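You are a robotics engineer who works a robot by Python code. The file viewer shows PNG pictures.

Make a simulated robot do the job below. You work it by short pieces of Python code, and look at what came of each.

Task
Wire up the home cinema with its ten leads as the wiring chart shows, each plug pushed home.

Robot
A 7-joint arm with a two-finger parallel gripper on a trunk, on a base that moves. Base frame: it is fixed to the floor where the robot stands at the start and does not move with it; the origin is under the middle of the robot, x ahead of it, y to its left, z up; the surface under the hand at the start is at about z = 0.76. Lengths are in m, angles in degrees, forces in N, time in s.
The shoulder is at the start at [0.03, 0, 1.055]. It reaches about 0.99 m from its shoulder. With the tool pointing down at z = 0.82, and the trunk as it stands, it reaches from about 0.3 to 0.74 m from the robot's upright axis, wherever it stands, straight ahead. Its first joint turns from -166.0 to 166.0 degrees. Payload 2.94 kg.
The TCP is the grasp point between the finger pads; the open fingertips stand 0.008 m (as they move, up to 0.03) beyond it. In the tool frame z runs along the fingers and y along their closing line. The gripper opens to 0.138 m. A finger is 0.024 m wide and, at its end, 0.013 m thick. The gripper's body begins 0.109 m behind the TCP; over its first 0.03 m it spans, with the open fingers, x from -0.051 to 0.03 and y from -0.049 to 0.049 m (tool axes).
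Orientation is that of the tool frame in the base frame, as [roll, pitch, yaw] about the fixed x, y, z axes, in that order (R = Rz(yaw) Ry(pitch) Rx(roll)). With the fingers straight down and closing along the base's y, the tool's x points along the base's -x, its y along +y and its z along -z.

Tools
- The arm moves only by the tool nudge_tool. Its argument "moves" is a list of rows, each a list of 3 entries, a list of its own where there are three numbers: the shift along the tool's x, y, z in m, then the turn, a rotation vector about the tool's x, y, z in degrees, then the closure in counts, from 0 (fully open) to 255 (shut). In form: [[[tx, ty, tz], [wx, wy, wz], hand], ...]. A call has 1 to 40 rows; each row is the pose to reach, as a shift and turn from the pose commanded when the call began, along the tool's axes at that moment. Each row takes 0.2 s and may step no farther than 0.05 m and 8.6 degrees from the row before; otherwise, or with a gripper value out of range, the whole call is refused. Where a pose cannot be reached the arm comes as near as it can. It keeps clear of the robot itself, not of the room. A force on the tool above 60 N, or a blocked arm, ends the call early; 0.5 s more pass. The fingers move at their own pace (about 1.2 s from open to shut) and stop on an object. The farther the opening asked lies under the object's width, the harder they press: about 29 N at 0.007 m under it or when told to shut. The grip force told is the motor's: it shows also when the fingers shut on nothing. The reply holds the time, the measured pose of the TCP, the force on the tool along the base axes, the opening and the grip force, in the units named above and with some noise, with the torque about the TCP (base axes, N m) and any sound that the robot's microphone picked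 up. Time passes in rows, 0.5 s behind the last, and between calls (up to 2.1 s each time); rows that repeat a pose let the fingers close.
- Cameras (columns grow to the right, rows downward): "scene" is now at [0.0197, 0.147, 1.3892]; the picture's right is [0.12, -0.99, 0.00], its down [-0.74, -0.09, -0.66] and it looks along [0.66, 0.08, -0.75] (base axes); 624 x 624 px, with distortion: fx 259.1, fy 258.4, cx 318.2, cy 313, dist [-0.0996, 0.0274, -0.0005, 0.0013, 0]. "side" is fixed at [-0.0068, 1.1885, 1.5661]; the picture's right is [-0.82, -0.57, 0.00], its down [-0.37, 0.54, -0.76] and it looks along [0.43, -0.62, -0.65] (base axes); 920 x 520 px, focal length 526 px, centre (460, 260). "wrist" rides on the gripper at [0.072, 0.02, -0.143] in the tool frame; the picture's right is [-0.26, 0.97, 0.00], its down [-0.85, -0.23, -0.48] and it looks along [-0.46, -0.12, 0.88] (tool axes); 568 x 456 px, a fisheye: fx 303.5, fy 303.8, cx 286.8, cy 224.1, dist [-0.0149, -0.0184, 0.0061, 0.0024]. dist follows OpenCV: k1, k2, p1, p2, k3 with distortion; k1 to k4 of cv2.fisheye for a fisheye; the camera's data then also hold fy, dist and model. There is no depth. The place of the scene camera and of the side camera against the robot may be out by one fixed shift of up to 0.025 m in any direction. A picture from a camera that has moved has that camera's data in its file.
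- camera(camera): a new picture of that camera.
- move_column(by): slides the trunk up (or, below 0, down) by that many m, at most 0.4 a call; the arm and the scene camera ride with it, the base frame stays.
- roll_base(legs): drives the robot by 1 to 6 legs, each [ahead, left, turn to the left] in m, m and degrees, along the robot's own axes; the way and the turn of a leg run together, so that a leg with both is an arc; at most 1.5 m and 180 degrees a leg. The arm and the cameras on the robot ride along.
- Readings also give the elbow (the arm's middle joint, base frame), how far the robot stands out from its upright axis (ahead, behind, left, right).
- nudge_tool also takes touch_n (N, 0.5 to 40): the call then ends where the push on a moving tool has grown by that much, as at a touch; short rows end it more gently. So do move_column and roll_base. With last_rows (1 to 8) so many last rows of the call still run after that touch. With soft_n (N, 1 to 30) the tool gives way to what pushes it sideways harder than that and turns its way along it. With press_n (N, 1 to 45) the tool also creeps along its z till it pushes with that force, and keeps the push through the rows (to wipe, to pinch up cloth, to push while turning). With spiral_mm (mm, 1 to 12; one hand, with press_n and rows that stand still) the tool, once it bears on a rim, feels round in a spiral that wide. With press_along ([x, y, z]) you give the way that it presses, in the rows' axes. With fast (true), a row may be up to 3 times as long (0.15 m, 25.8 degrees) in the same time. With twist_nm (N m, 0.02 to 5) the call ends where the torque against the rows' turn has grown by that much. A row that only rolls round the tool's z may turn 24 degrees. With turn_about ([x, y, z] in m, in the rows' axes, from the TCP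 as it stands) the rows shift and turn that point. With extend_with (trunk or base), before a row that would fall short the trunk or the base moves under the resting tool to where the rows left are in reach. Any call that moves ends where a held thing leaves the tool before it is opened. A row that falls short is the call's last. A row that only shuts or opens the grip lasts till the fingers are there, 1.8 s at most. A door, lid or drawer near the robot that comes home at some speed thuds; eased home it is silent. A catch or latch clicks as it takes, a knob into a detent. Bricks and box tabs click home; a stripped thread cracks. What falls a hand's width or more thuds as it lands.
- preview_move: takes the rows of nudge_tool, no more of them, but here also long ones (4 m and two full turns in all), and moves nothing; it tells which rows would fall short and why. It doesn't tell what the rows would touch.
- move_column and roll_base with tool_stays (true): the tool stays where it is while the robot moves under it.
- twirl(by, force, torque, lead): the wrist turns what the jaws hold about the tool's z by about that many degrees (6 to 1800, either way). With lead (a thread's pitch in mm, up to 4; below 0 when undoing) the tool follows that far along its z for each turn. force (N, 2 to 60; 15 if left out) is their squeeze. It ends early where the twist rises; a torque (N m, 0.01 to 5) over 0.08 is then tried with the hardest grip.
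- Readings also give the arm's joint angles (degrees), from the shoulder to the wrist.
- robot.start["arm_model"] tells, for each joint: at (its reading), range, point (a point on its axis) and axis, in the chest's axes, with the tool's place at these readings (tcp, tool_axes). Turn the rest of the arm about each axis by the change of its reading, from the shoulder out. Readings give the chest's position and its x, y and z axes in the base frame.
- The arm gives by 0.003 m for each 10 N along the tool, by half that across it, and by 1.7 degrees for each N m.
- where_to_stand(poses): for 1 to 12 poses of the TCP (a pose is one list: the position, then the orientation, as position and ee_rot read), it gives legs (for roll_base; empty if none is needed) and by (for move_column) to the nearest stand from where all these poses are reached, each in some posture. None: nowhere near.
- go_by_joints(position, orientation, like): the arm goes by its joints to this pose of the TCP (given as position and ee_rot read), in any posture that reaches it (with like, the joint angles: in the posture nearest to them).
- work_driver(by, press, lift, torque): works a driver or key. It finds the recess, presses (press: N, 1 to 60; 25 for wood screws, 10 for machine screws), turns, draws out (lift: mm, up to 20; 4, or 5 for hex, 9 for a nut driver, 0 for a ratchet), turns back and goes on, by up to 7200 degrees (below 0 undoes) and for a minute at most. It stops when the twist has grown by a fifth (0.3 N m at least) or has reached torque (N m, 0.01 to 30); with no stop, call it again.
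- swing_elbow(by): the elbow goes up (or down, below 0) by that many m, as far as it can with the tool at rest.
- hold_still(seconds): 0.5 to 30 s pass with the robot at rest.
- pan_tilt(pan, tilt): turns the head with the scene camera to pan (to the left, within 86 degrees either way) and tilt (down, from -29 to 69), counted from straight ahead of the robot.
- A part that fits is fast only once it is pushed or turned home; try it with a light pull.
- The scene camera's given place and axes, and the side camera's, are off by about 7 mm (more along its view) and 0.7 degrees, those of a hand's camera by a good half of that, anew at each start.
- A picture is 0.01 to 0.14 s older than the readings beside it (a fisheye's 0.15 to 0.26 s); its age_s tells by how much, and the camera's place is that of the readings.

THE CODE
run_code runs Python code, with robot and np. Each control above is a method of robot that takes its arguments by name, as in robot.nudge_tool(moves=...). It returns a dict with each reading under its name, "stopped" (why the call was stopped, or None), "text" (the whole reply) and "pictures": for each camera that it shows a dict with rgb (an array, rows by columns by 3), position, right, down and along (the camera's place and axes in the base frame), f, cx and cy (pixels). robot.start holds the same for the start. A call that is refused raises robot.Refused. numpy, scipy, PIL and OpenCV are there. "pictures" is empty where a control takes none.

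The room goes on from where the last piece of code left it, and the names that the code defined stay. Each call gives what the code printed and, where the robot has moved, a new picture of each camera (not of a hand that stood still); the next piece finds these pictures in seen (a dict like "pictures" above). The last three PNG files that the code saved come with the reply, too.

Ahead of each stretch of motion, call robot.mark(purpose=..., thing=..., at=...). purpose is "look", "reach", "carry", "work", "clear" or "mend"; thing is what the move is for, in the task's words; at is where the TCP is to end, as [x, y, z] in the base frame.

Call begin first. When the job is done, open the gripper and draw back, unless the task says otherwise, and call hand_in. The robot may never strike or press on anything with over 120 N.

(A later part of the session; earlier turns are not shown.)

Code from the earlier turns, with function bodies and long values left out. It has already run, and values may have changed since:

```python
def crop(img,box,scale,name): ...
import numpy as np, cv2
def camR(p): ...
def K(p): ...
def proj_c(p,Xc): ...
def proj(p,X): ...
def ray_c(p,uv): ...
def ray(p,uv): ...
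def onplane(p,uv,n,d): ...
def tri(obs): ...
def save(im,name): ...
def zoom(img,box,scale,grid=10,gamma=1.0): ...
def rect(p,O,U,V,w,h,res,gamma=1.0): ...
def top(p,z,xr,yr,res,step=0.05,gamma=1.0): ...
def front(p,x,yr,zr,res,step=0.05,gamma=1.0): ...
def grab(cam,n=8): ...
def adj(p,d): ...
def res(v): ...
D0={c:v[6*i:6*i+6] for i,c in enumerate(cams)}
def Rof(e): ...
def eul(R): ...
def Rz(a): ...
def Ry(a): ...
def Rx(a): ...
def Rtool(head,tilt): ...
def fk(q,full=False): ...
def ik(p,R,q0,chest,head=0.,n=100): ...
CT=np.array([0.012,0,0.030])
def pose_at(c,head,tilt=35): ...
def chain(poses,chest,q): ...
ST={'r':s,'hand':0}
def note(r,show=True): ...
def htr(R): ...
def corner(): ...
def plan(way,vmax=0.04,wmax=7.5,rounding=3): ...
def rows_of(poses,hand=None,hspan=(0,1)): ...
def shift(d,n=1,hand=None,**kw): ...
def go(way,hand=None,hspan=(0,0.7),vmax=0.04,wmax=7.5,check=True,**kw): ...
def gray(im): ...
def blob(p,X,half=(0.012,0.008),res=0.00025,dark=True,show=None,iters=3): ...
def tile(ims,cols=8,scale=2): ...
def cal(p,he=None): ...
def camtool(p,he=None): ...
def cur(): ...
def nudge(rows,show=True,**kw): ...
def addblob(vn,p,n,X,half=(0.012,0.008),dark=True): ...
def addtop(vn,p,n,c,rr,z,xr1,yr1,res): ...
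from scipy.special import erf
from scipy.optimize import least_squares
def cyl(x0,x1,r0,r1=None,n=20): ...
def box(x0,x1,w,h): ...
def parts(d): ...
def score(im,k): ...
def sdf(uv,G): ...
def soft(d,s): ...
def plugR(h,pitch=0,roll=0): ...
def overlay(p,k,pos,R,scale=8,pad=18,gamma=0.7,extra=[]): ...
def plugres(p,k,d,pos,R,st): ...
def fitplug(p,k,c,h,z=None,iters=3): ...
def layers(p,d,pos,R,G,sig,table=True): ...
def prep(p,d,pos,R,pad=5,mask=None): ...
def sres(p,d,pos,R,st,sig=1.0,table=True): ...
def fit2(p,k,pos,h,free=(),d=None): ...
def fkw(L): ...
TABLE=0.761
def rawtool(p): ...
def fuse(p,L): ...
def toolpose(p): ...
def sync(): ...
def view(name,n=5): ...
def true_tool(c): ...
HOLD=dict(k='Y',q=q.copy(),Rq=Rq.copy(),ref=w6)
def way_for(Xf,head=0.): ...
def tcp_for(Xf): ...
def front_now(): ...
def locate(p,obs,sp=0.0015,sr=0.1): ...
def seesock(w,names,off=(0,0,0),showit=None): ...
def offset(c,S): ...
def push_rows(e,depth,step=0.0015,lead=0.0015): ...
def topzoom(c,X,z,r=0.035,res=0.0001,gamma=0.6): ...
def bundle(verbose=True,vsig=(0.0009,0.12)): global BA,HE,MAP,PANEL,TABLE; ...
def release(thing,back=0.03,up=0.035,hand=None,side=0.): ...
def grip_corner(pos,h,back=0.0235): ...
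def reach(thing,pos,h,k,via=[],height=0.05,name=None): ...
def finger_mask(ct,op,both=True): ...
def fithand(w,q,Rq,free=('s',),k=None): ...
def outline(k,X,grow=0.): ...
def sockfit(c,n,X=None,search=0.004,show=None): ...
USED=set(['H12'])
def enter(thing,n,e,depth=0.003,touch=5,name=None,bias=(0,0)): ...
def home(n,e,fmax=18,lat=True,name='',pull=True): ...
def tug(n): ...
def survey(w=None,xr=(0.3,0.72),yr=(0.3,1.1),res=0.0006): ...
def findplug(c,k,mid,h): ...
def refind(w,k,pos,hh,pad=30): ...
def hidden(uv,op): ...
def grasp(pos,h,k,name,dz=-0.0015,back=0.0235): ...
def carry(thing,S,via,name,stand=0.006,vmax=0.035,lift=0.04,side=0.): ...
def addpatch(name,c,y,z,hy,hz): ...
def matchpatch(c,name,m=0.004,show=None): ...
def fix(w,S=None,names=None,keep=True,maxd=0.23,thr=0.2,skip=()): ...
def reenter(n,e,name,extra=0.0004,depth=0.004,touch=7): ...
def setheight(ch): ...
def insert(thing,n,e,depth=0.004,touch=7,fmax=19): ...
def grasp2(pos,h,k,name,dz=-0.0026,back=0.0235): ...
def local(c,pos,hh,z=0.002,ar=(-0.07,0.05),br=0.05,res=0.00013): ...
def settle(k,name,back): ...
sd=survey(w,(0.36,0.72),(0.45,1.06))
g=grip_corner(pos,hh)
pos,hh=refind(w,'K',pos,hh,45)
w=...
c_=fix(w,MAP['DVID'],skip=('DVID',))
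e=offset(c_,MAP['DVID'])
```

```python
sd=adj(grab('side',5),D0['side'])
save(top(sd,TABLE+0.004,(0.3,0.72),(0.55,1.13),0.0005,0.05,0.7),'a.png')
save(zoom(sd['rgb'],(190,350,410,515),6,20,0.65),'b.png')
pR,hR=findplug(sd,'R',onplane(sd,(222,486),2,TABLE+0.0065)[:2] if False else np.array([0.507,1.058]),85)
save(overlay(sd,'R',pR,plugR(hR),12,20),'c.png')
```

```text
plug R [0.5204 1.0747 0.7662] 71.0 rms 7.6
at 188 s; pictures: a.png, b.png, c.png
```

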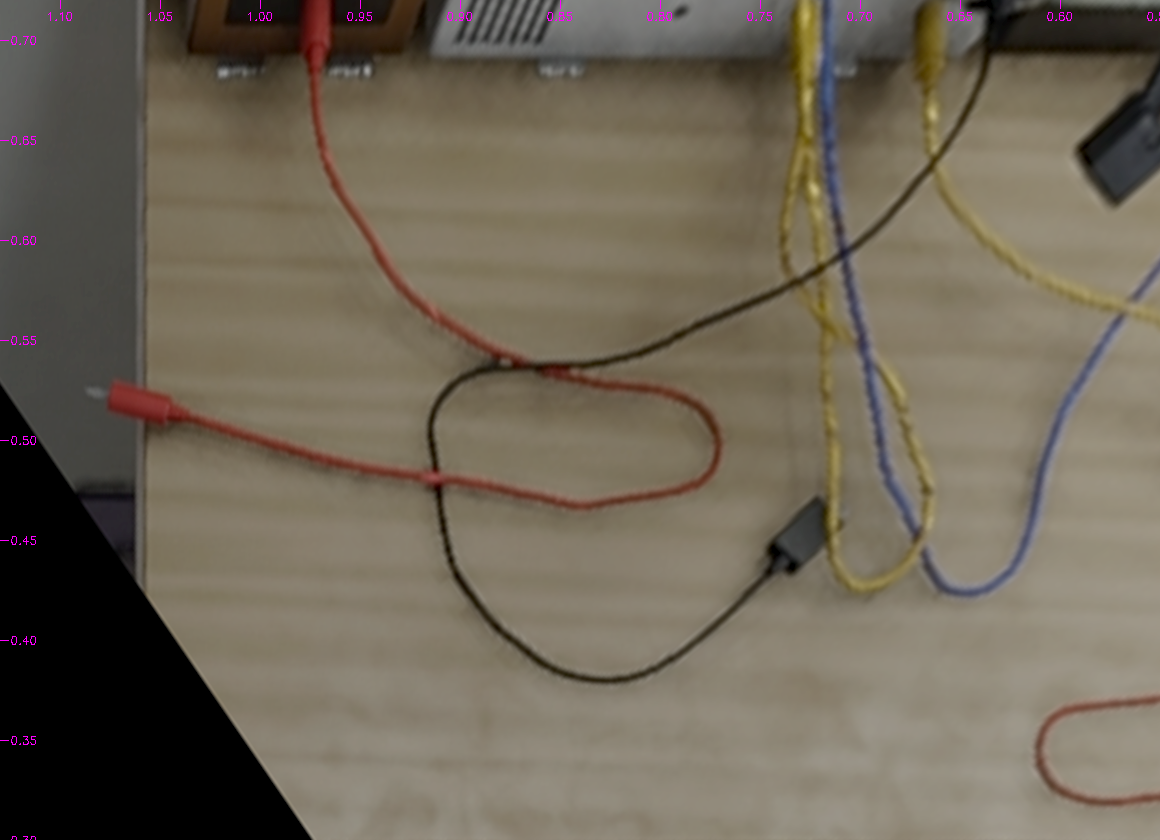

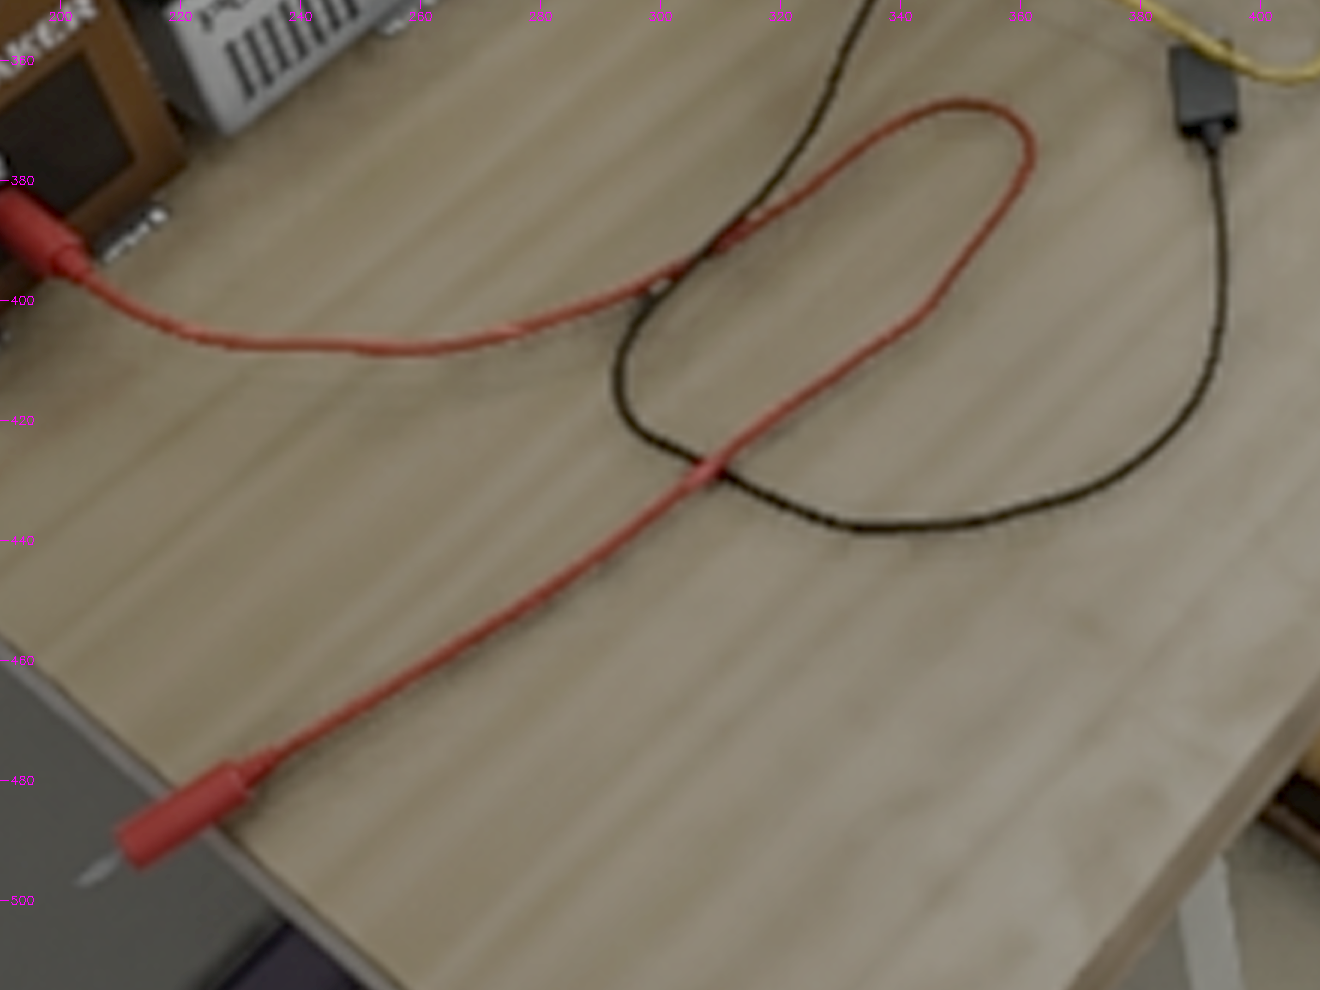

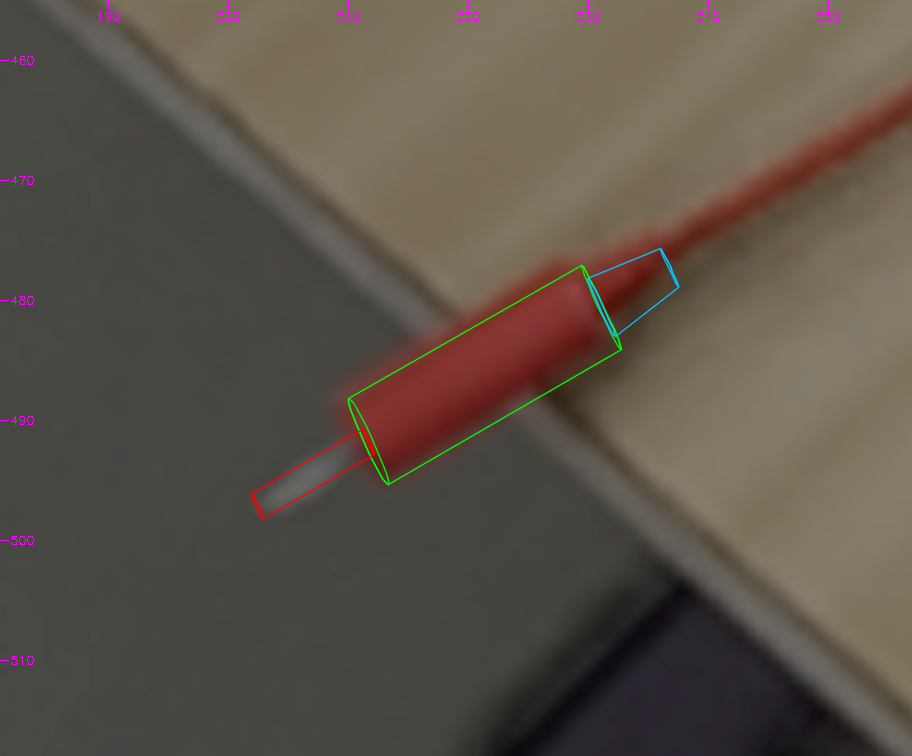

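```python
r,e=insert('push the black plug home in DISC PLAYER VIDEO','DVID',e)
print(USED)
```

```text
shift mm [ 0.05 -1.78 -0.02] deg [-0.11 -0.04 -0.  ] px {'H9': (0.2, 0.2), 'M9': (-0.1, -0.1), 'SNET': (0.0, 0.2), 'MN1': (-0.0, -0.0), 'ALEFT': (0.2, 0.1), 'grille': (-0.2, -0.4), 'POWER': (-0.0, -0.1)}
  nose-socket mm [-4.09  0.67  0.13] plug roll,pitch(down+),yaw [-0.05 -0.12 -0.07]
t 190.5 stop None pos [0.6536, 0.6869, 0.8667] rot [-180.0, 35.2, 179.9] F [-5.8, -0.7, 1.9] T [0.01, 0.05, -0.03] open 0.0211 29.0 q [-21.6, 28.0, 2.0, 87.2, -25.9, 34.6, 41.2]
   > joints allow a turn about the tool's z of: [190.0, -230.0]
   > stops so far: 1
   corner [0.6621 0.6871 0.8355] head,tilt [-0.16 35.25] roll -0.01
  shift mm [ 0.13 -0.42  0.02] deg [-0.18  0.    0.02] px {'H9': (0.1, 0.0), 'M9': (-0.1, -0.1), 'SNET': (-0.0, 0.1), 'MN1': (0.0, 0.0), 'ALEFT': (0.1, 0.0), 'POWER': (-0.1, -0.3)}
  nose-socket mm [1.48 0.47 0.72] plug roll,pitch(down+),yaw [-0.13  0.05 -0.14]
t 192.6 stop stopped in row 7: the force on the tool changed by as much as was asked; the commanded pose now lies on the row's line, as far along as the tool got pos [0.6611, 0.6853, 0.8673] rot [-179.7, 35.0, -179.7] F [-3.4, 0.1, 3.2] T [0.03, -0.03, 0.05] open 0.0211 28.9 q [-21.0, 28.8, 2.5, 85.8, -25.3, 35.2, 39.9]
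   > joints allow a turn about the tool's z of: [190.0, -230.0]
   > heard: snap
   > stops so far: 1
   > stopped in row 7: the force on the tool changed by as much as was asked; the commanded pose now lies on the row's line, as far along as the tool got
   corner [0.6675 0.6872 0.8358] head,tilt [ 0.21 35.02] roll -0.18
  shift mm [ 0.06 -0.99 -0.37] deg [-0.11 -0.05 -0.04] px {'H9': (0.1, 0.1), 'M9': (-0.1, -0.2), 'SNET': (0.0, 0.1), 'MN1': (0.0, 0.0), 'ADISC': (0.0, 0.0), 'ALEFT': (0.0, 0.1), 'POWER': (-0.1, -0.3)}
  nose-socket mm [6.94 0.16 0.67] plug roll,pitch(down+),yaw [-0.23  0.23  0.16]
t 193.3 stop None pos [0.6605, 0.6864, 0.8655] rot [-179.9, 35.9, -179.7] F [4.3, 2.1, 3.2] T [0.05, -0.21, 0.1] open 0.0211 29.1 q [-21.5, 28.2, 1.9, 87.2, -26.1, 33.5, 40.9]
   > joints allow a turn about the tool's z of: [190.0, -230.0]
   > stops so far: 1
   corner [0.6675 0.6877 0.8351] head,tilt [ 0.33 35.9 ] roll -0.01
  shift mm [ 0.39 -1.37  0.35] deg [-0.19  0.1  -0.06] px {'H9': (0.1, 0.0), 'M9': (-0.0, -0.1), 'SNET': (-0.1, 0.2), 'MN1': (0.1, 0.0), 'ADISC': (-0.2, 0.1), 'ALEFT': (0.1, -0.1), 'POWER': (-0.2, -0.2)}
  nose-socket mm [6.84 0.14 0.73] plug roll,pitch(down+),yaw [-0.14 -0.51  0.27]
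{'DNET', 'P19', 'DVID', 'H12', 'AVOUT', 'MN2', 'H19', 'S12', 'PVID', 'LS'}
at 193 s; pictures: scene, wrist, side, g.png
```

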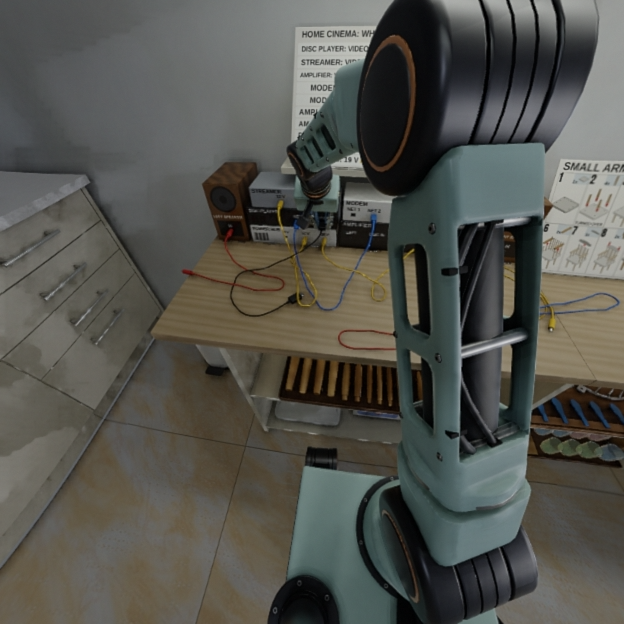

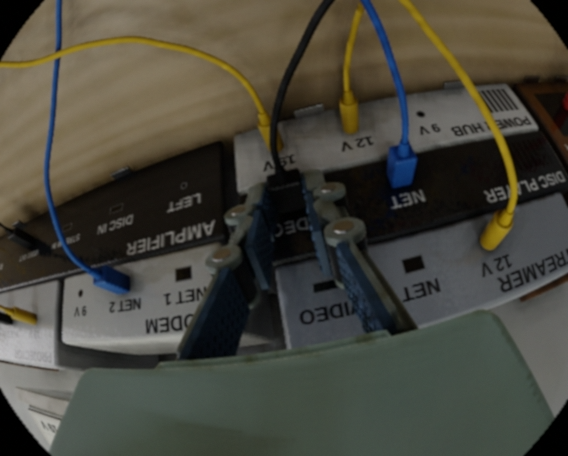

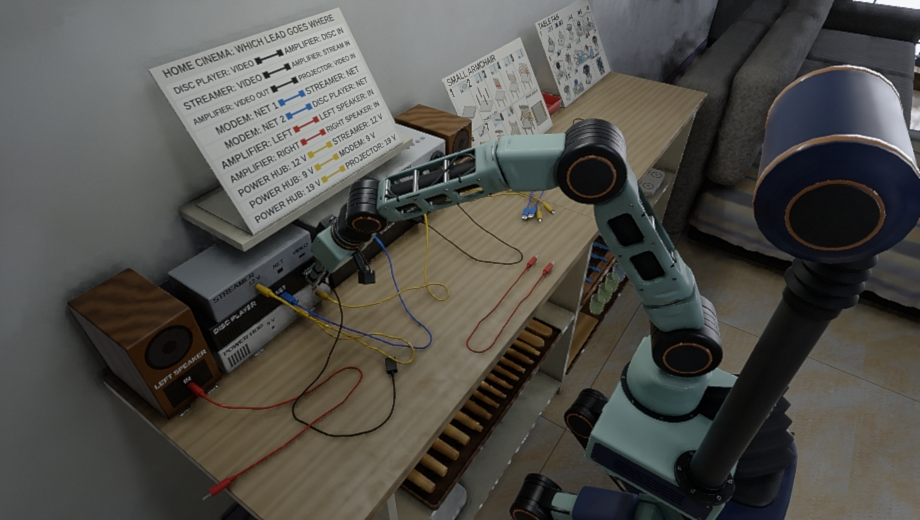

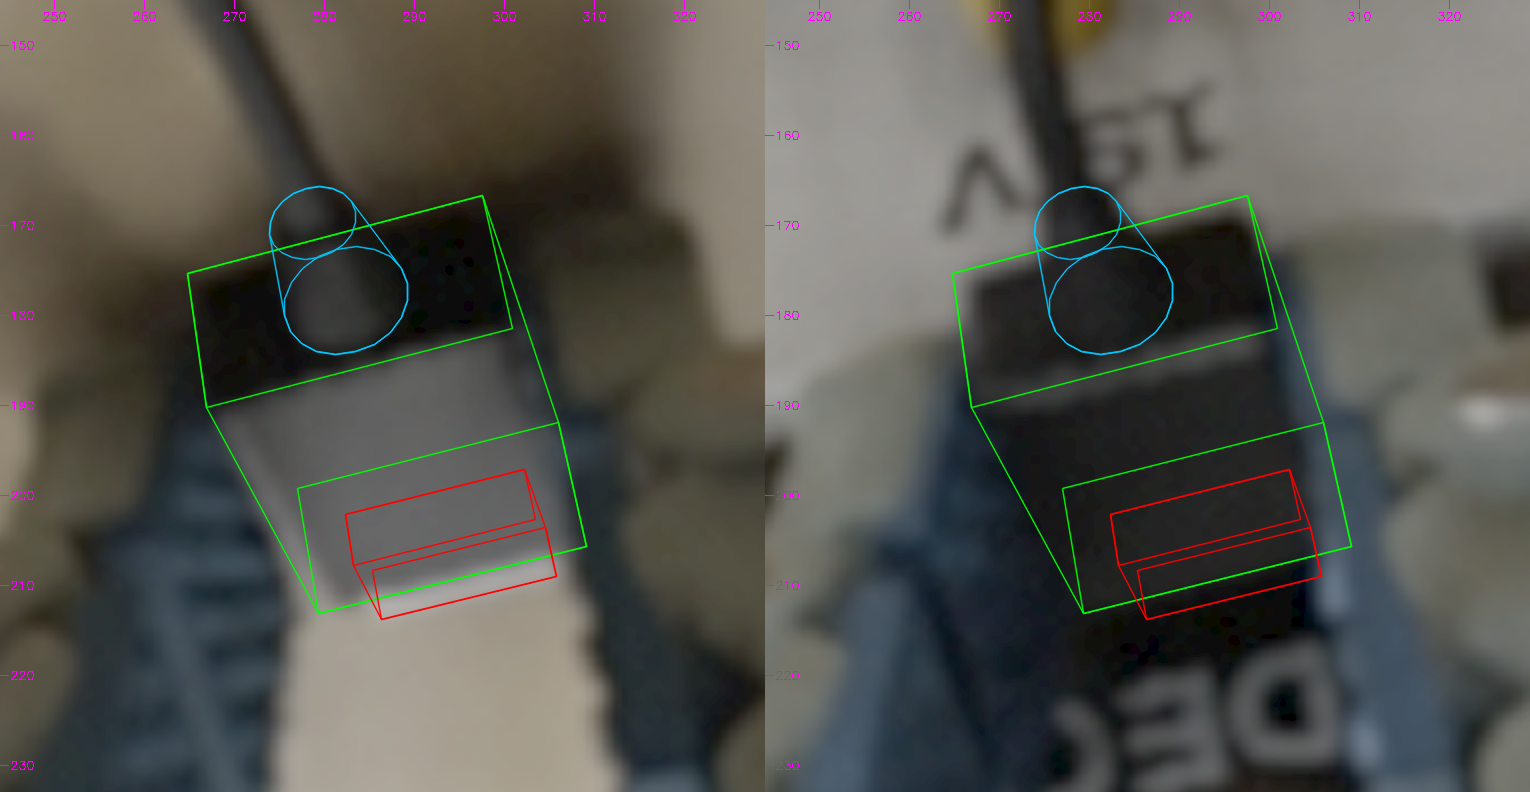

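```python
sd=adj(grab('side',5),D0['side']); pos,hh=findplug(sd,'R',np.array([0.515,1.06]),71)
r=release('black plug in DISC PLAYER VIDEO',back=0.03,up=0.03)
w=reach('free plug of the red lead (LEFT)',pos,hh,'R',via=[(0.555,0.715,0.895,10,35),(0.515,0.93,0.885,52,35)],name='preR1b',height=0.045)
pos,hh=refind(w,'R',pos,hh,40)
sd=adj(grab('side',5),D0['side']); save(overlay(sd,'R',pos,plugR(hh),12,20),'c.png')
```

```text
plug R [0.5201 1.0762 0.7662] 73.7 rms 7.3
t 195.0 stop None pos [0.6262, 0.687, 0.8953] rot [-179.9, 35.7, -179.6] F [0.5, 0.6, -0.9] T [0.0, -0.01, 0.03] open 0.0327 0.0 q [-22.8, 22.1, 2.1, 91.6, -25.9, 35.9, 41.5]
   > joints allow a turn about the tool's z of: [190.0, -230.0]
   > stops so far: 1
   corner [0.6332 0.6879 0.864 ] head,tilt [ 0.35 35.71] roll -0.09
t 198.3 stop None pos [0.5143, 1.0454, 0.8362] rot [179.9, 35.1, -106.3] F [0.0, 0.1, -0.7] T [-0.07, 0.0, 0.01] open 0.026 0.0 q [-24.8, 48.8, 33.9, 63.1, -10.7, 42.3, -25.8]
   > joints allow a turn about the tool's z of: [230.0, -170.0]
   > stops so far: 1
   corner [0.5162 1.0534 0.8053] head,tilt [73.73 35.07] roll -0.01
  plug R [0.5175 1.0721 0.7662] 73.6 rms 6.2
at 198 s; pictures: scene, wrist, side, a.png, c.png
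```

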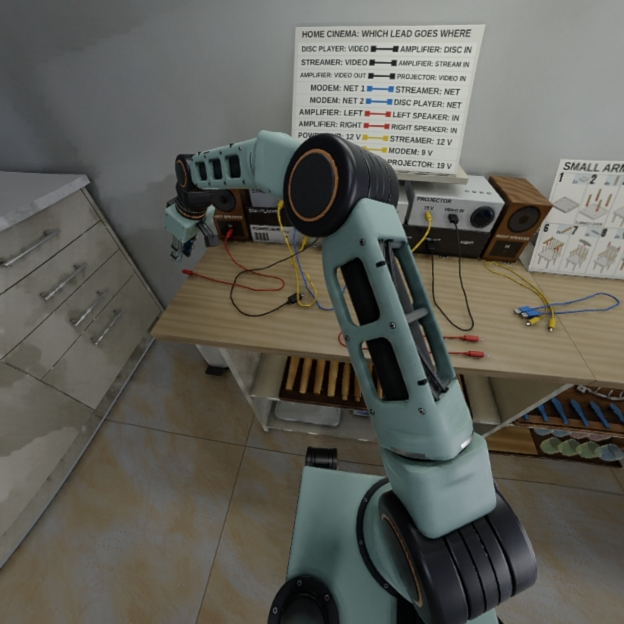

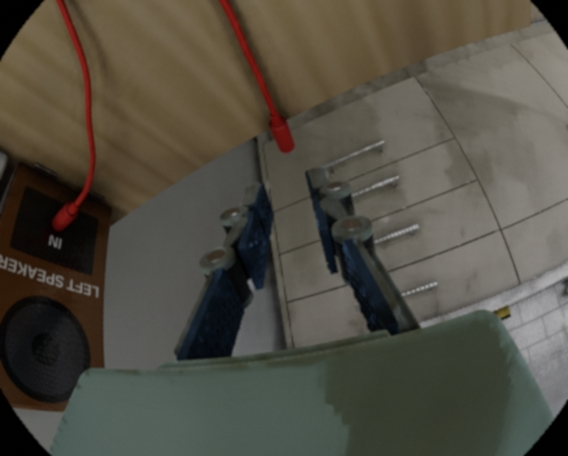

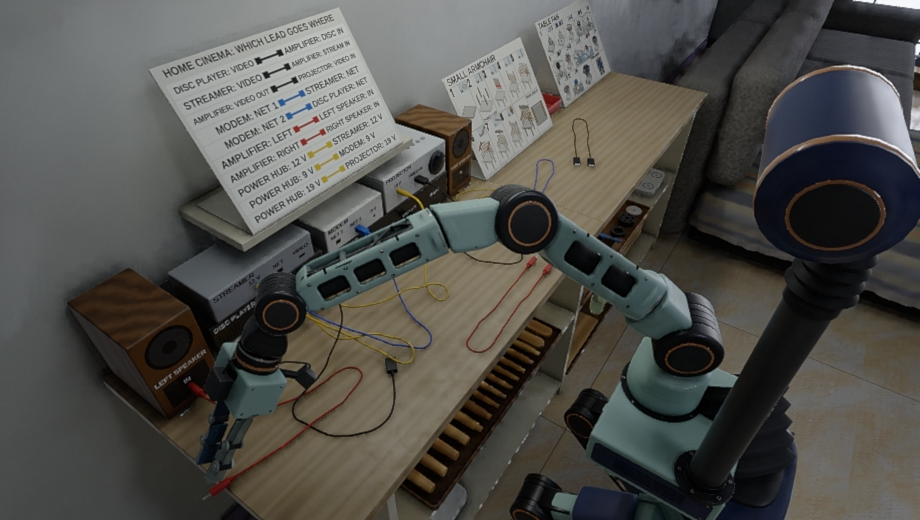

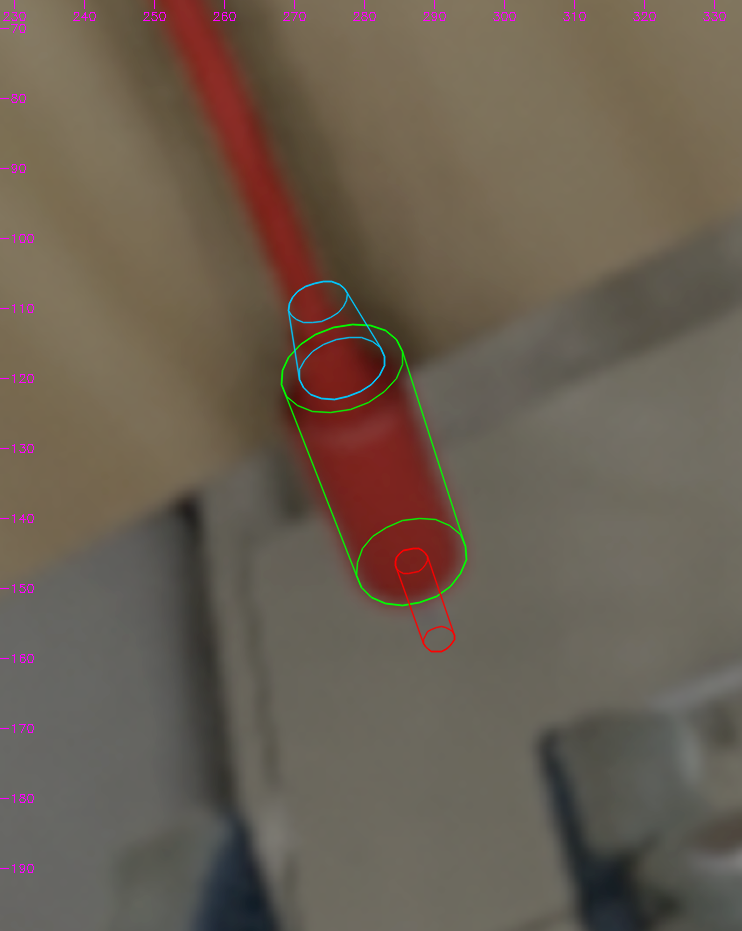

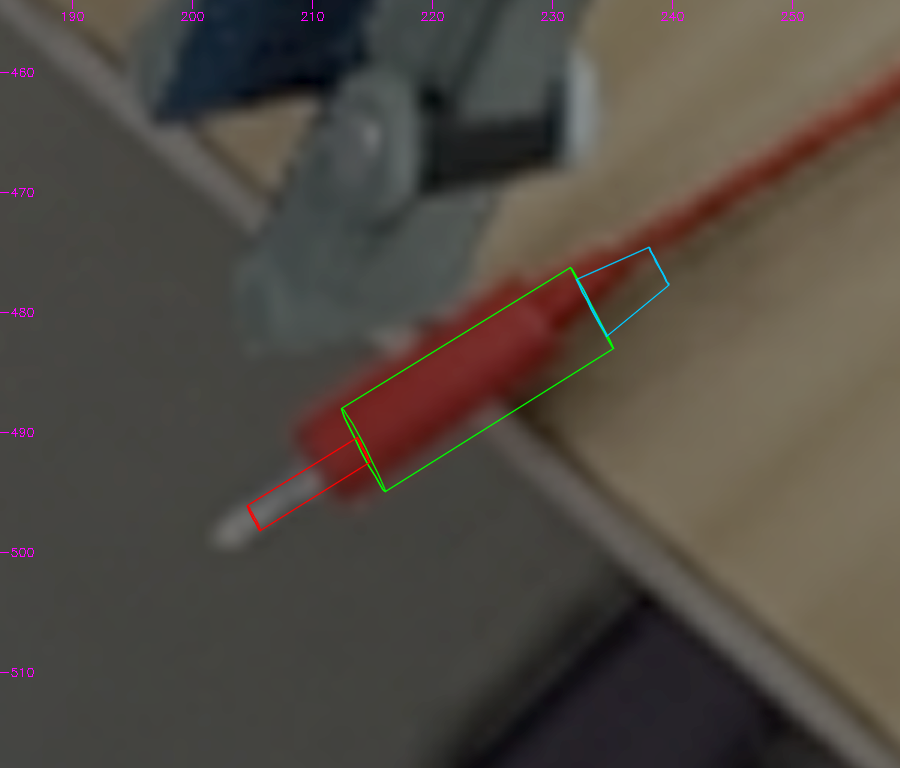

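```python
from scipy.spatial import ConvexHull
def cylpts(pos,R,a0,a1,r0,r1,n=24):
    t=np.linspace(0,2*np.pi,n,endpoint=False); C=np.c_[np.zeros(n),np.cos(t),np.sin(t)]
    return np.vstack([pos+(C*r0+[a0,0,0])@R.T,pos+(C*r1+[a1,0,0])@R.T])
def hullsd(c,P,G):
    U=proj(c,P); H=ConvexHull(U); return (G@H.equations[:,:2].T+H.equations[:,2]).max(1)
def colmask(rgb,k):
    f=rgb.astype(float)+4; s=f.sum(2)
    return (f[...,0]-f[...,1])/s if k=='R' else (f[...,1]-f[...,2])/s
def silres(c,k,pos,R,G,I,rad=0.0063,L=0.030,blur=0.9):
    sdm=np.minimum(hullsd(c,cylpts(pos,R,-L,0,rad,rad),G),hullsd(c,cylpts(pos,R,-L-0.009,-L,0.0027,0.0042),G))
    m=0.5*(1-erf(sdm/blur/1.414)); A=np.c_[np.ones(len(G)),m]; co=np.linalg.lstsq(A,I,rcond=None)[0]
    return (A@co-I)/abs(co[1])
def silprep(c,k,pos,R,pad=7):
    P=cylpts(pos,R,-0.034,0.001,0.0065,0.0065); U=proj(c,P); x0,y0=(U.min(0)-pad).astype(int); x1,y1=(U.max(0)+pad+1).astype(int)
    G=np.stack(np.meshgrid(np.arange(x0,x1),np.arange(y0,y1)),-1).reshape(-1,2)
    ok=(hullsd(c,P,G)<pad)&(hullsd(c,cylpts(pos,R,-0.07,-0.043,0.0055,0.0055),G)>0); G=G[ok]
    f=c['rgb'].astype(float); M=(f[...,0]-f[...,1]*1.1) if k=='R' else (f[...,1]-f[...,2]*1.25)
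    return G.astype(float),M[G[:,1],G[:,0]]
Rp=lambda h,pt: Rz(h)@Ry(pt)
cw=cal(w); sdv=adj(grab('side',10),D0['side'])
ps,hs=findplug(sdv,'R',np.array([0.515,1.06]),73)
Gw,Iw=silprep(cw,'R',pos,plugR(hh)); Gs,Is=silprep(sdv,'R',ps,plugR(hs),5)
def mk(v):
    R=Rp(v[2],v[3]); p=np.r_[v[:2],0.]; a=(1.056-p[1])/R[1,0]; p[2]=TABLE+0.0065-a*R[2,0]; return p,R
for pt in (-3,0,3,6,9):
    f=lambda u:np.r_[silres(cw,'R',*mk(np.r_[u[:3],pt]),Gw,Iw),silres(sdv,'R',mk(np.r_[u[:3],pt])[0]+np.r_[u[3:5],0],mk(np.r_[u[:3],pt])[1],Gs,Is)]
    s=least_squares(f,np.r_[pos[:2],hh,(ps-pos)[:2]],x_scale=[1e-3,1e-3,2,1e-3,1e-3]); print(pt,s.x,(s.fun[:len(Gw)]**2).sum(),(s.fun[len(Gw):]**2).sum())
print(Ry(10)@[1,0,0])
```

```text
plug R [0.5196 1.0765 0.7662] 74.2 rms 6.8
-3 [ 0.5173  1.0715 75.3664  0.0036  0.0044] 49.25449503605863 8.058463629168106
0 [ 0.5176  1.0721 74.6895  0.0034  0.0038] 40.8874380660769 6.316964203978489
3 [ 0.5179  1.0726 74.2526  0.0032  0.0032] 32.93253789508408 4.91589989330293
6 [ 0.5181  1.0726 73.8825  0.0031  0.0029] 28.650433175603876 4.4054257851620315
9 [ 0.5181  1.0724 73.4697  0.003   0.003 ] 32.62015957272282 4.905035296147708
[ 0.9848  0.     -0.1736]
at 198 s; pictures: none, as the robot has not moved
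```

```python
pp,RR=mk([0.5181,1.0726,73.9,6.0]); hh=73.9; tl=29.0
g=pp+RR@[-0.0245,0,-0.0085]; z=TABLE-0.0026
poses=plan([(g[0],g[1],z+0.022,hh,tl),(g[0],g[1],z+0.004,hh,tl)],0.02,ease=False)
poses+=[(poses[-1][0]-[0,0,a],poses[-1][1]) for a in (0.0028,0.004)]
rows=rows_of(poses); rows.append([rows[-1][0],rows[-1][1],255])
r=nudge(rows); w=view('gR1b',5)
p,R=cur(); h_=htr(R)[0]; Rq=R.T@Rp(h_,6.0)
q=CT+Rq[:,0]*0.0245+Rq[:,2]*0.0085; q[1]=0
HOLD.clear(); HOLD.update(k='R',q=q,Rq=Rq,ref=w)
q2,_=fithand(w,q,Rq); print((q2-CT)@Rq*1e3)
save(overlay(camtool(w),'R',q2,Rq,9,22,0.6),'g.png')
sdv=adj(grab('side',8),D0['side']); save(zoom(sdv['rgb'],(185,455,255,512),14,10,0.6),'c.png')
```

```text
t 200.2 stop None pos [0.5082, 1.0445, 0.7907] rot [179.7, 29.0, -106.4] F [0.1, -0.5, -0.3] T [0.0, 0.0, 0.01] open 0.0128 28.4 q [-28.6, 52.7, 30.4, 59.7, -12.9, 46.2, -23.8]
   > joints allow a turn about the tool's z of: [220.0, -170.0]
   > stops so far: 1
   corner [0.5102 1.0479 0.7591] head,tilt [73.73 28.98] roll 0.19
  in hand {'s': np.float64(1.72)} rms 8.4
[26.2249 -0.0198  8.4999]
at 200 s; pictures: scene, wrist, side, g.png, c.png
```

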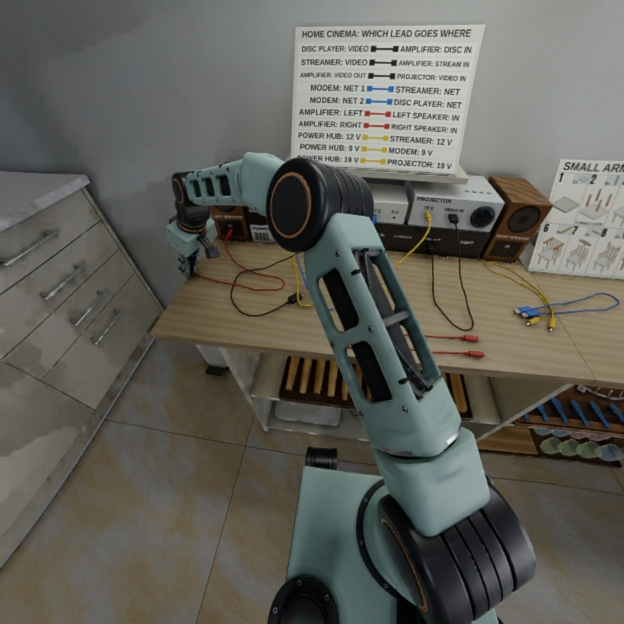

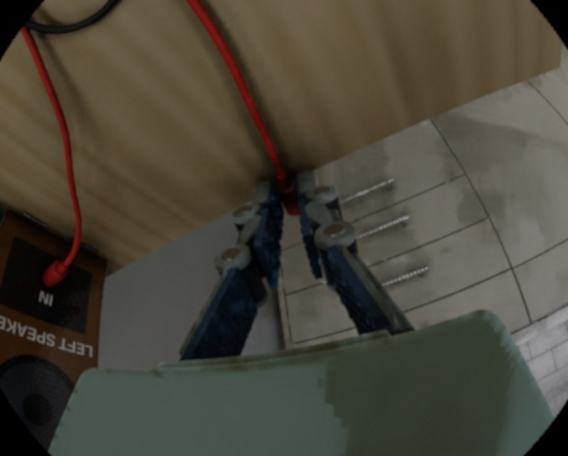

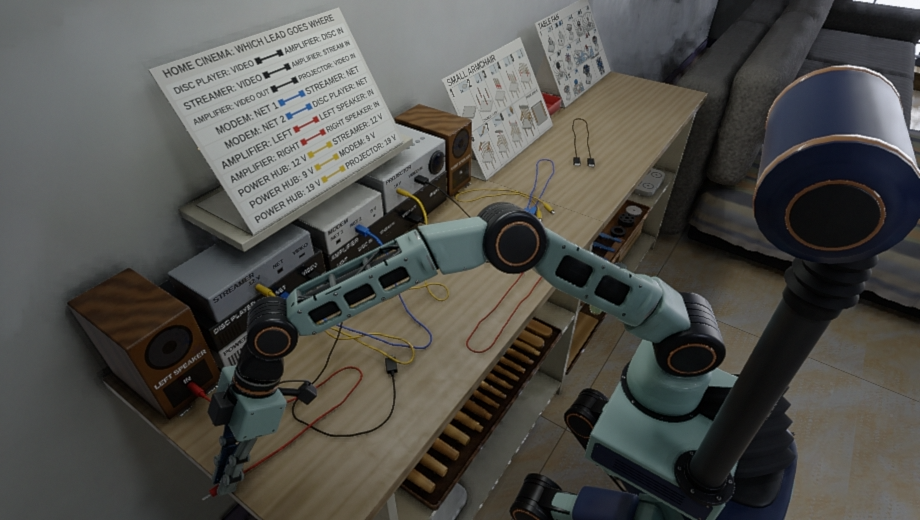

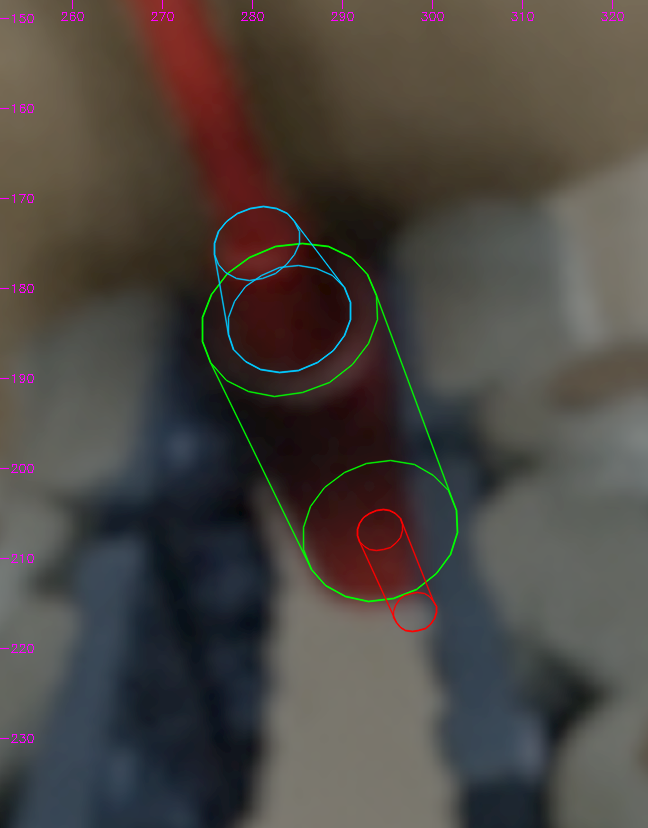

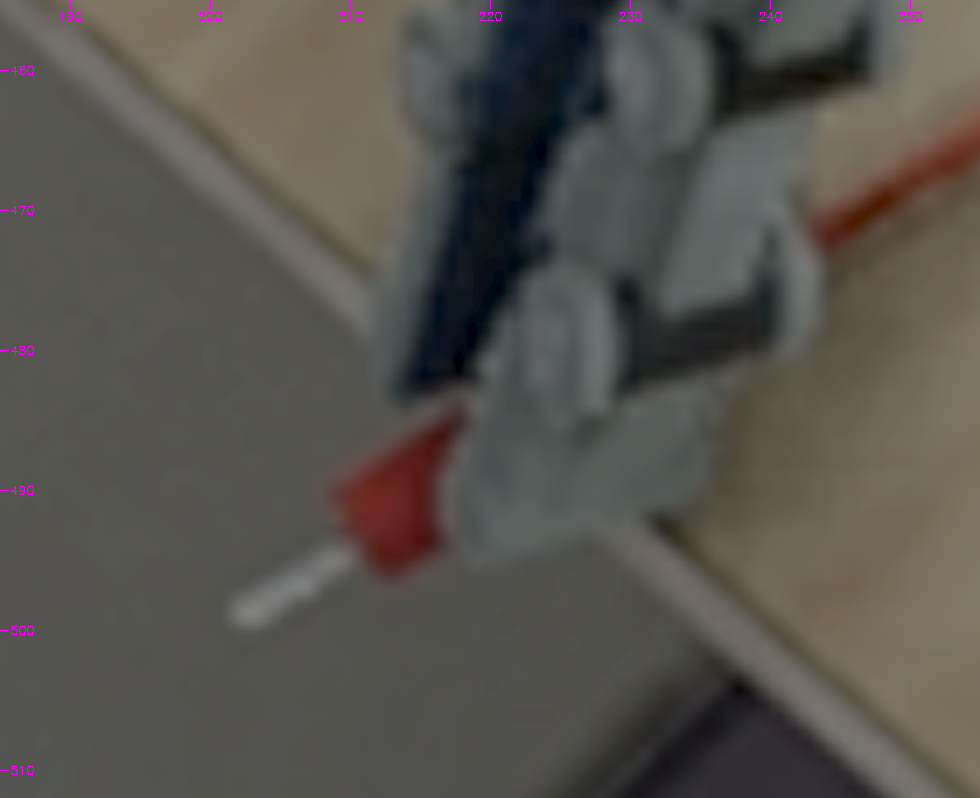

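```python
HOLD['q']=q2-Rq[:,2]*0.0001
w=carry('red plug to AMPLIFIER LEFT',MAP['ALEFT'],[(0.50,1.02,0.85,64,32),(0.475,0.88,0.90,40,35),(0.485,0.72,0.895,15,35),(0.53,0.62,0.86,3,35),(0.58,0.60,0.815,0,35)],'preALEFT',lift=0.035)
c_=fix(w,MAP['ALEFT'],skip=('ALEFT',)); e=offset(c_,MAP['ALEFT'])
```

```text
t 205.0 stop None pos [0.6398, 0.5998, 0.8214] rot [179.9, 34.7, 180.0] F [0.3, -0.7, 0.7] T [-0.01, 0.01, 0.01] open 0.0128 29.0 q [-12.0, 25.0, 2.9, 100.0, -24.6, 23.0, 34.7]
   > joints allow a turn about the tool's z of: [210.0, -240.0]
   > stops so far: 1
   corner [0.6471 0.6015 0.7891] head,tilt [ 0.01 34.72] roll 0.14
  nose-socket mm [-5.87  0.96 -2.17] plug roll,pitch(down+),yaw [-0.05  0.26 -0.01]
  shift mm [-2.16 -1.75  0.54] deg [-0.14  0.03 -0.09] px {'H9': (-0.0, -0.0), 'M9': (0.0, -0.1), 'SNET': (-0.0, -0.0), 'MN1': (0.1, 0.0), 'ADISC': (-0.1, 0.2), 'ASTR': (-0.0, -0.1)}
  nose-socket mm [-8.13 -1.33 -1.7 ] plug roll,pitch(down+),yaw [-0.19  0.29 -0.1 ]
at 205 s; pictures: scene, wrist, side, f.png, g.png
```

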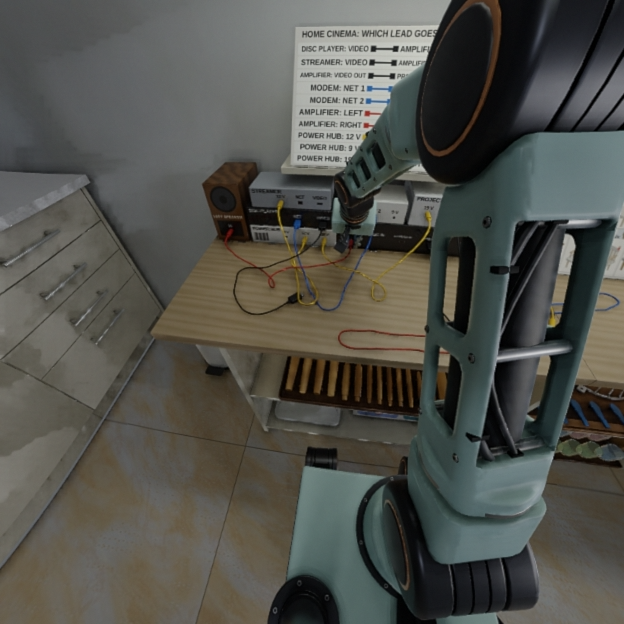

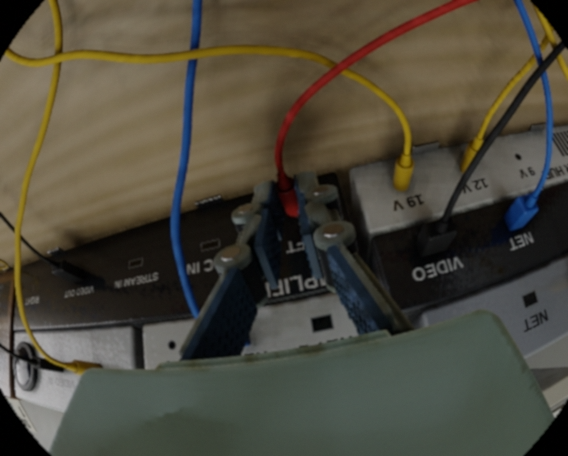

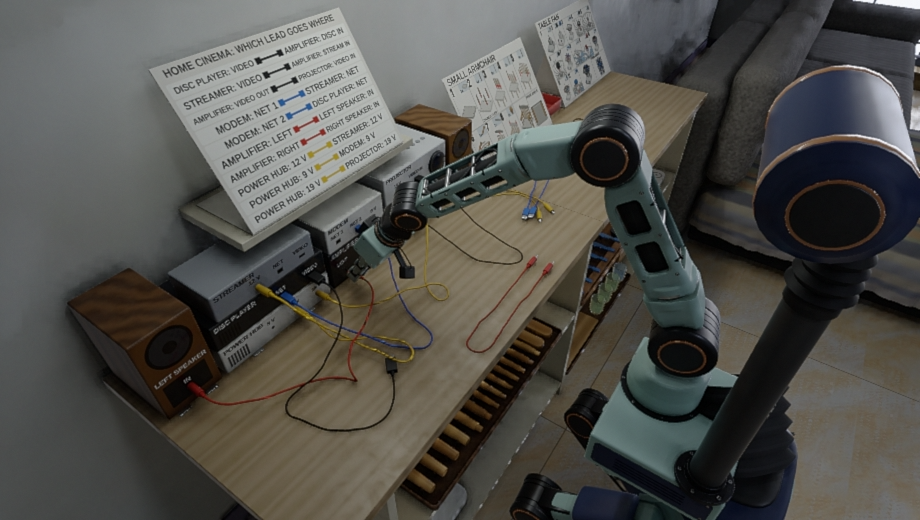

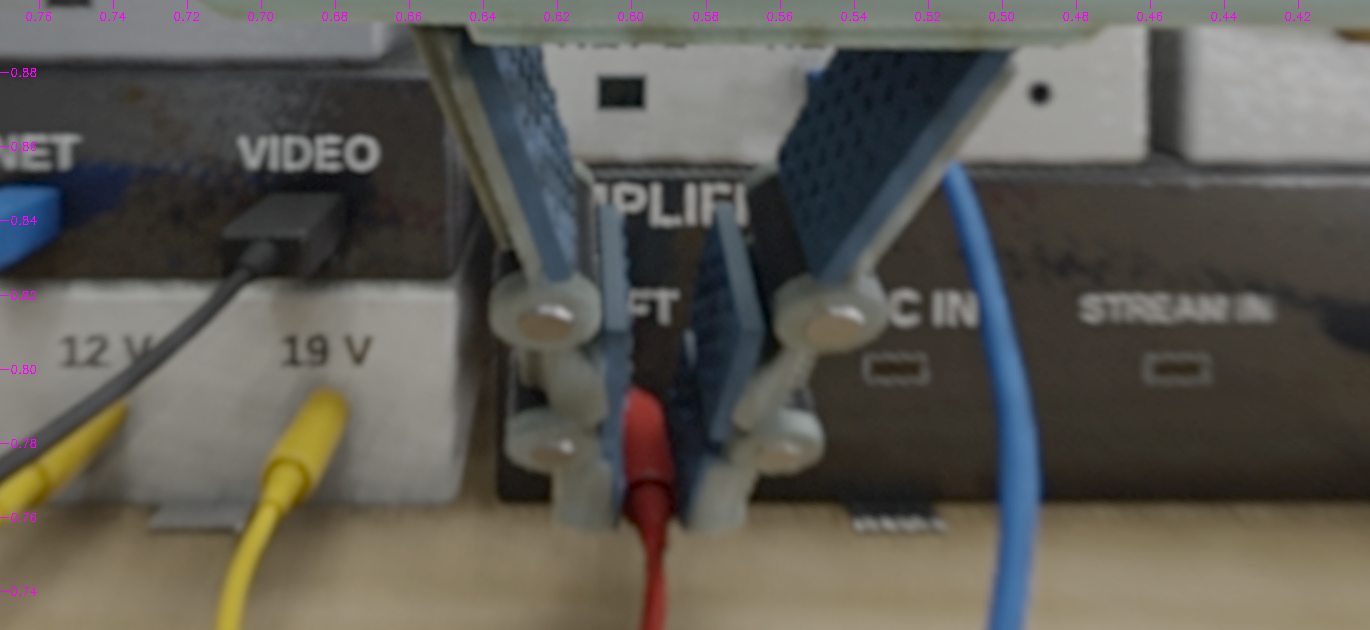

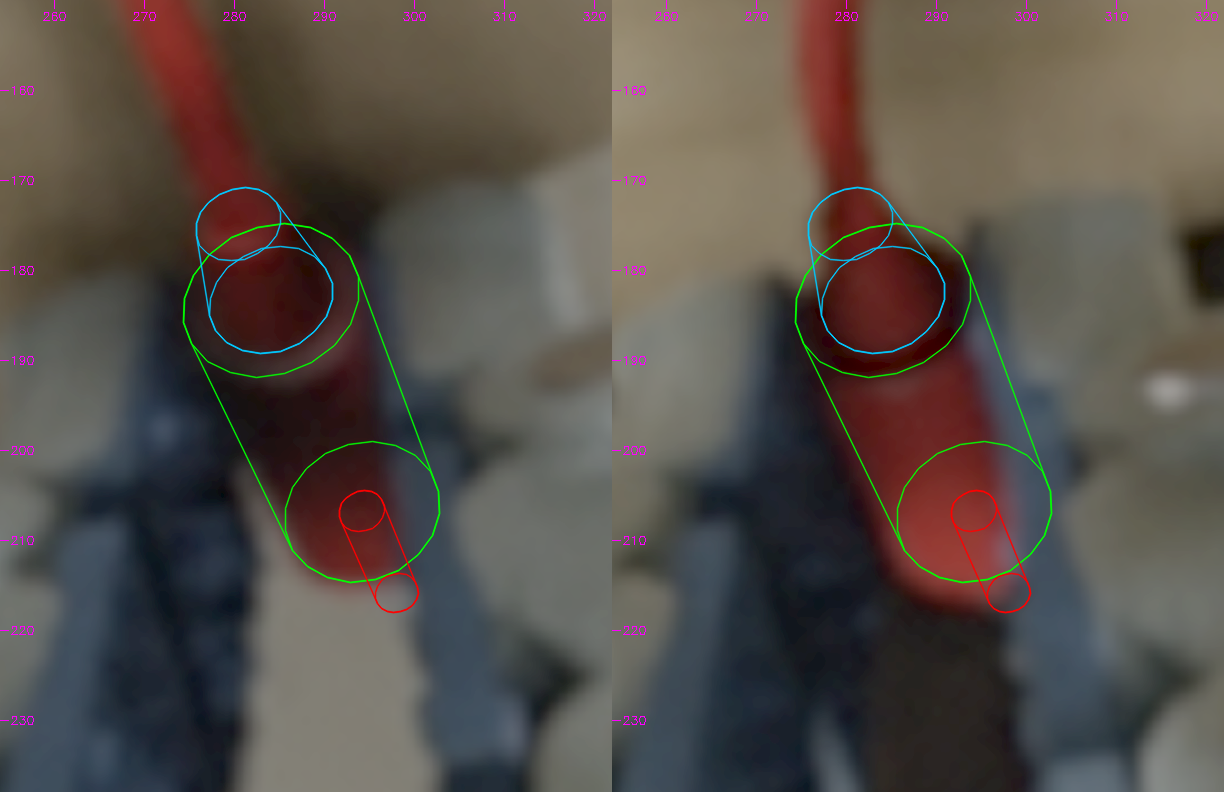

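```python
r,e=insert('push the red plug home in AMPLIFIER LEFT','ALEFT',e)
print(USED)
```

```text
shift mm [ 0.02 -1.18  0.1 ] deg [-0.06  0.01 -0.04] px {'H9': (-0.0, -0.1), 'M9': (-0.0, -0.1), 'SNET': (-0.0, -0.0), 'MN1': (0.0, 0.1), 'ADISC': (0.0, 0.2), 'ASTR': (0.1, -0.0), 'tSTREAM': (-0.2, -0.1)}
  nose-socket mm [-1.99  0.73  0.66] plug roll,pitch(down+),yaw [-0.18  0.16 -0.07]
t 207.4 stop None pos [0.6483, 0.6014, 0.8239] rot [179.7, 34.7, -179.9] F [-3.4, 0.8, 0.8] T [0.02, 0.08, 0.03] open 0.0128 28.3 q [-11.2, 26.1, 3.7, 97.9, -23.9, 24.1, 33.4]
   > joints allow a turn about the tool's z of: [210.0, -240.0]
   > stops so far: 1
   corner [0.6555 0.6024 0.7913] head,tilt [ 0.15 34.63] roll 0.15
  shift mm [-0.5  -1.25  0.2 ] deg [-0.14 -0.02 -0.09] px {'H9': (-0.0, -0.0), 'M9': (-0.0, -0.1), 'SNET': (0.0, -0.0), 'MN1': (0.1, 0.1), 'ADISC': (-0.0, 0.3), 'ASTR': (0.1, -0.0), 'tSTREAM': (-0.1, -0.1)}
  nose-socket mm [2.08 0.19 0.28] plug roll,pitch(down+),yaw [-0.18  0.33  0.05]
t 210.1 stop stopped in row 10: the force on the tool changed by as much as was asked; the commanded pose now lies on the row's line, as far along as the tool got pos [0.6588, 0.6014, 0.8227] rot [179.8, 33.8, 179.9] F [-2.1, 2.0, -0.3] T [0.06, 0.08, 0.01] open 0.0128 29.4 q [-10.1, 27.7, 4.7, 94.9, -22.7, 26.0, 31.6]
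   > joints allow a turn about the tool's z of: [200.0, -230.0]
   > heard: snap
   > stops so far: 1
   > stopped in row 10: the force on the tool changed by as much as was asked; the commanded pose now lies on the row's line, as far along as the tool got
   corner [0.6657 0.6019 0.7916] head,tilt [ 0.06 33.87] roll 0.13
  shift mm [-0.11 -1.09  0.01] deg [-0.08  0.06 -0.03] px {'H9': (-0.0, -0.1), 'M9': (0.0, -0.0), 'SNET': (-0.1, 0.0), 'MN1': (0.1, 0.1), 'ADISC': (0.0, 0.2), 'ASTR': (0.1, -0.0), 'tSTREAM': (-0.2, -0.1)}
  nose-socket mm [12.55  0.12 -0.51] plug roll,pitch(down+),yaw [-0.14  1.17  0.01]
t 210.9 stop None pos [0.6583, 0.6012, 0.8223] rot [179.3, 34.8, 179.8] F [4.0, 1.2, -0.6] T [0.05, -0.12, 0.05] open 0.0128 29.2 q [-10.6, 27.1, 4.0, 96.3, -23.4, 24.1, 32.7]
   > joints allow a turn about the tool's z of: [200.0, -230.0]
   > stops so far: 1
   corner [0.6654 0.6021 0.7914] head,tilt [ 0.12 34.91] roll 0.44
  shift mm [ 0.31 -1.2  -0.02] deg [-0.06  0.07 -0.08] px {'H9': (-0.0, -0.2), 'M9': (-0.0, -0.1), 'SNET': (-0.1, 0.0), 'MN1': (0.1, 0.1), 'ADISC': (0.1, 0.2), 'ASTR': (0.0, -0.0), 'tSTREAM': (-0.2, -0.1)}
  nose-socket mm [12.55  0.05 -0.02] plug roll,pitch(down+),yaw [0.18 0.14 0.02]
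{'DNET', 'P19', 'DVID', 'H12', 'AVOUT', 'MN2', 'ALEFT', 'H19', 'S12', 'PVID', 'LS'}
at 211 s; pictures: scene, wrist, side, g.png
```

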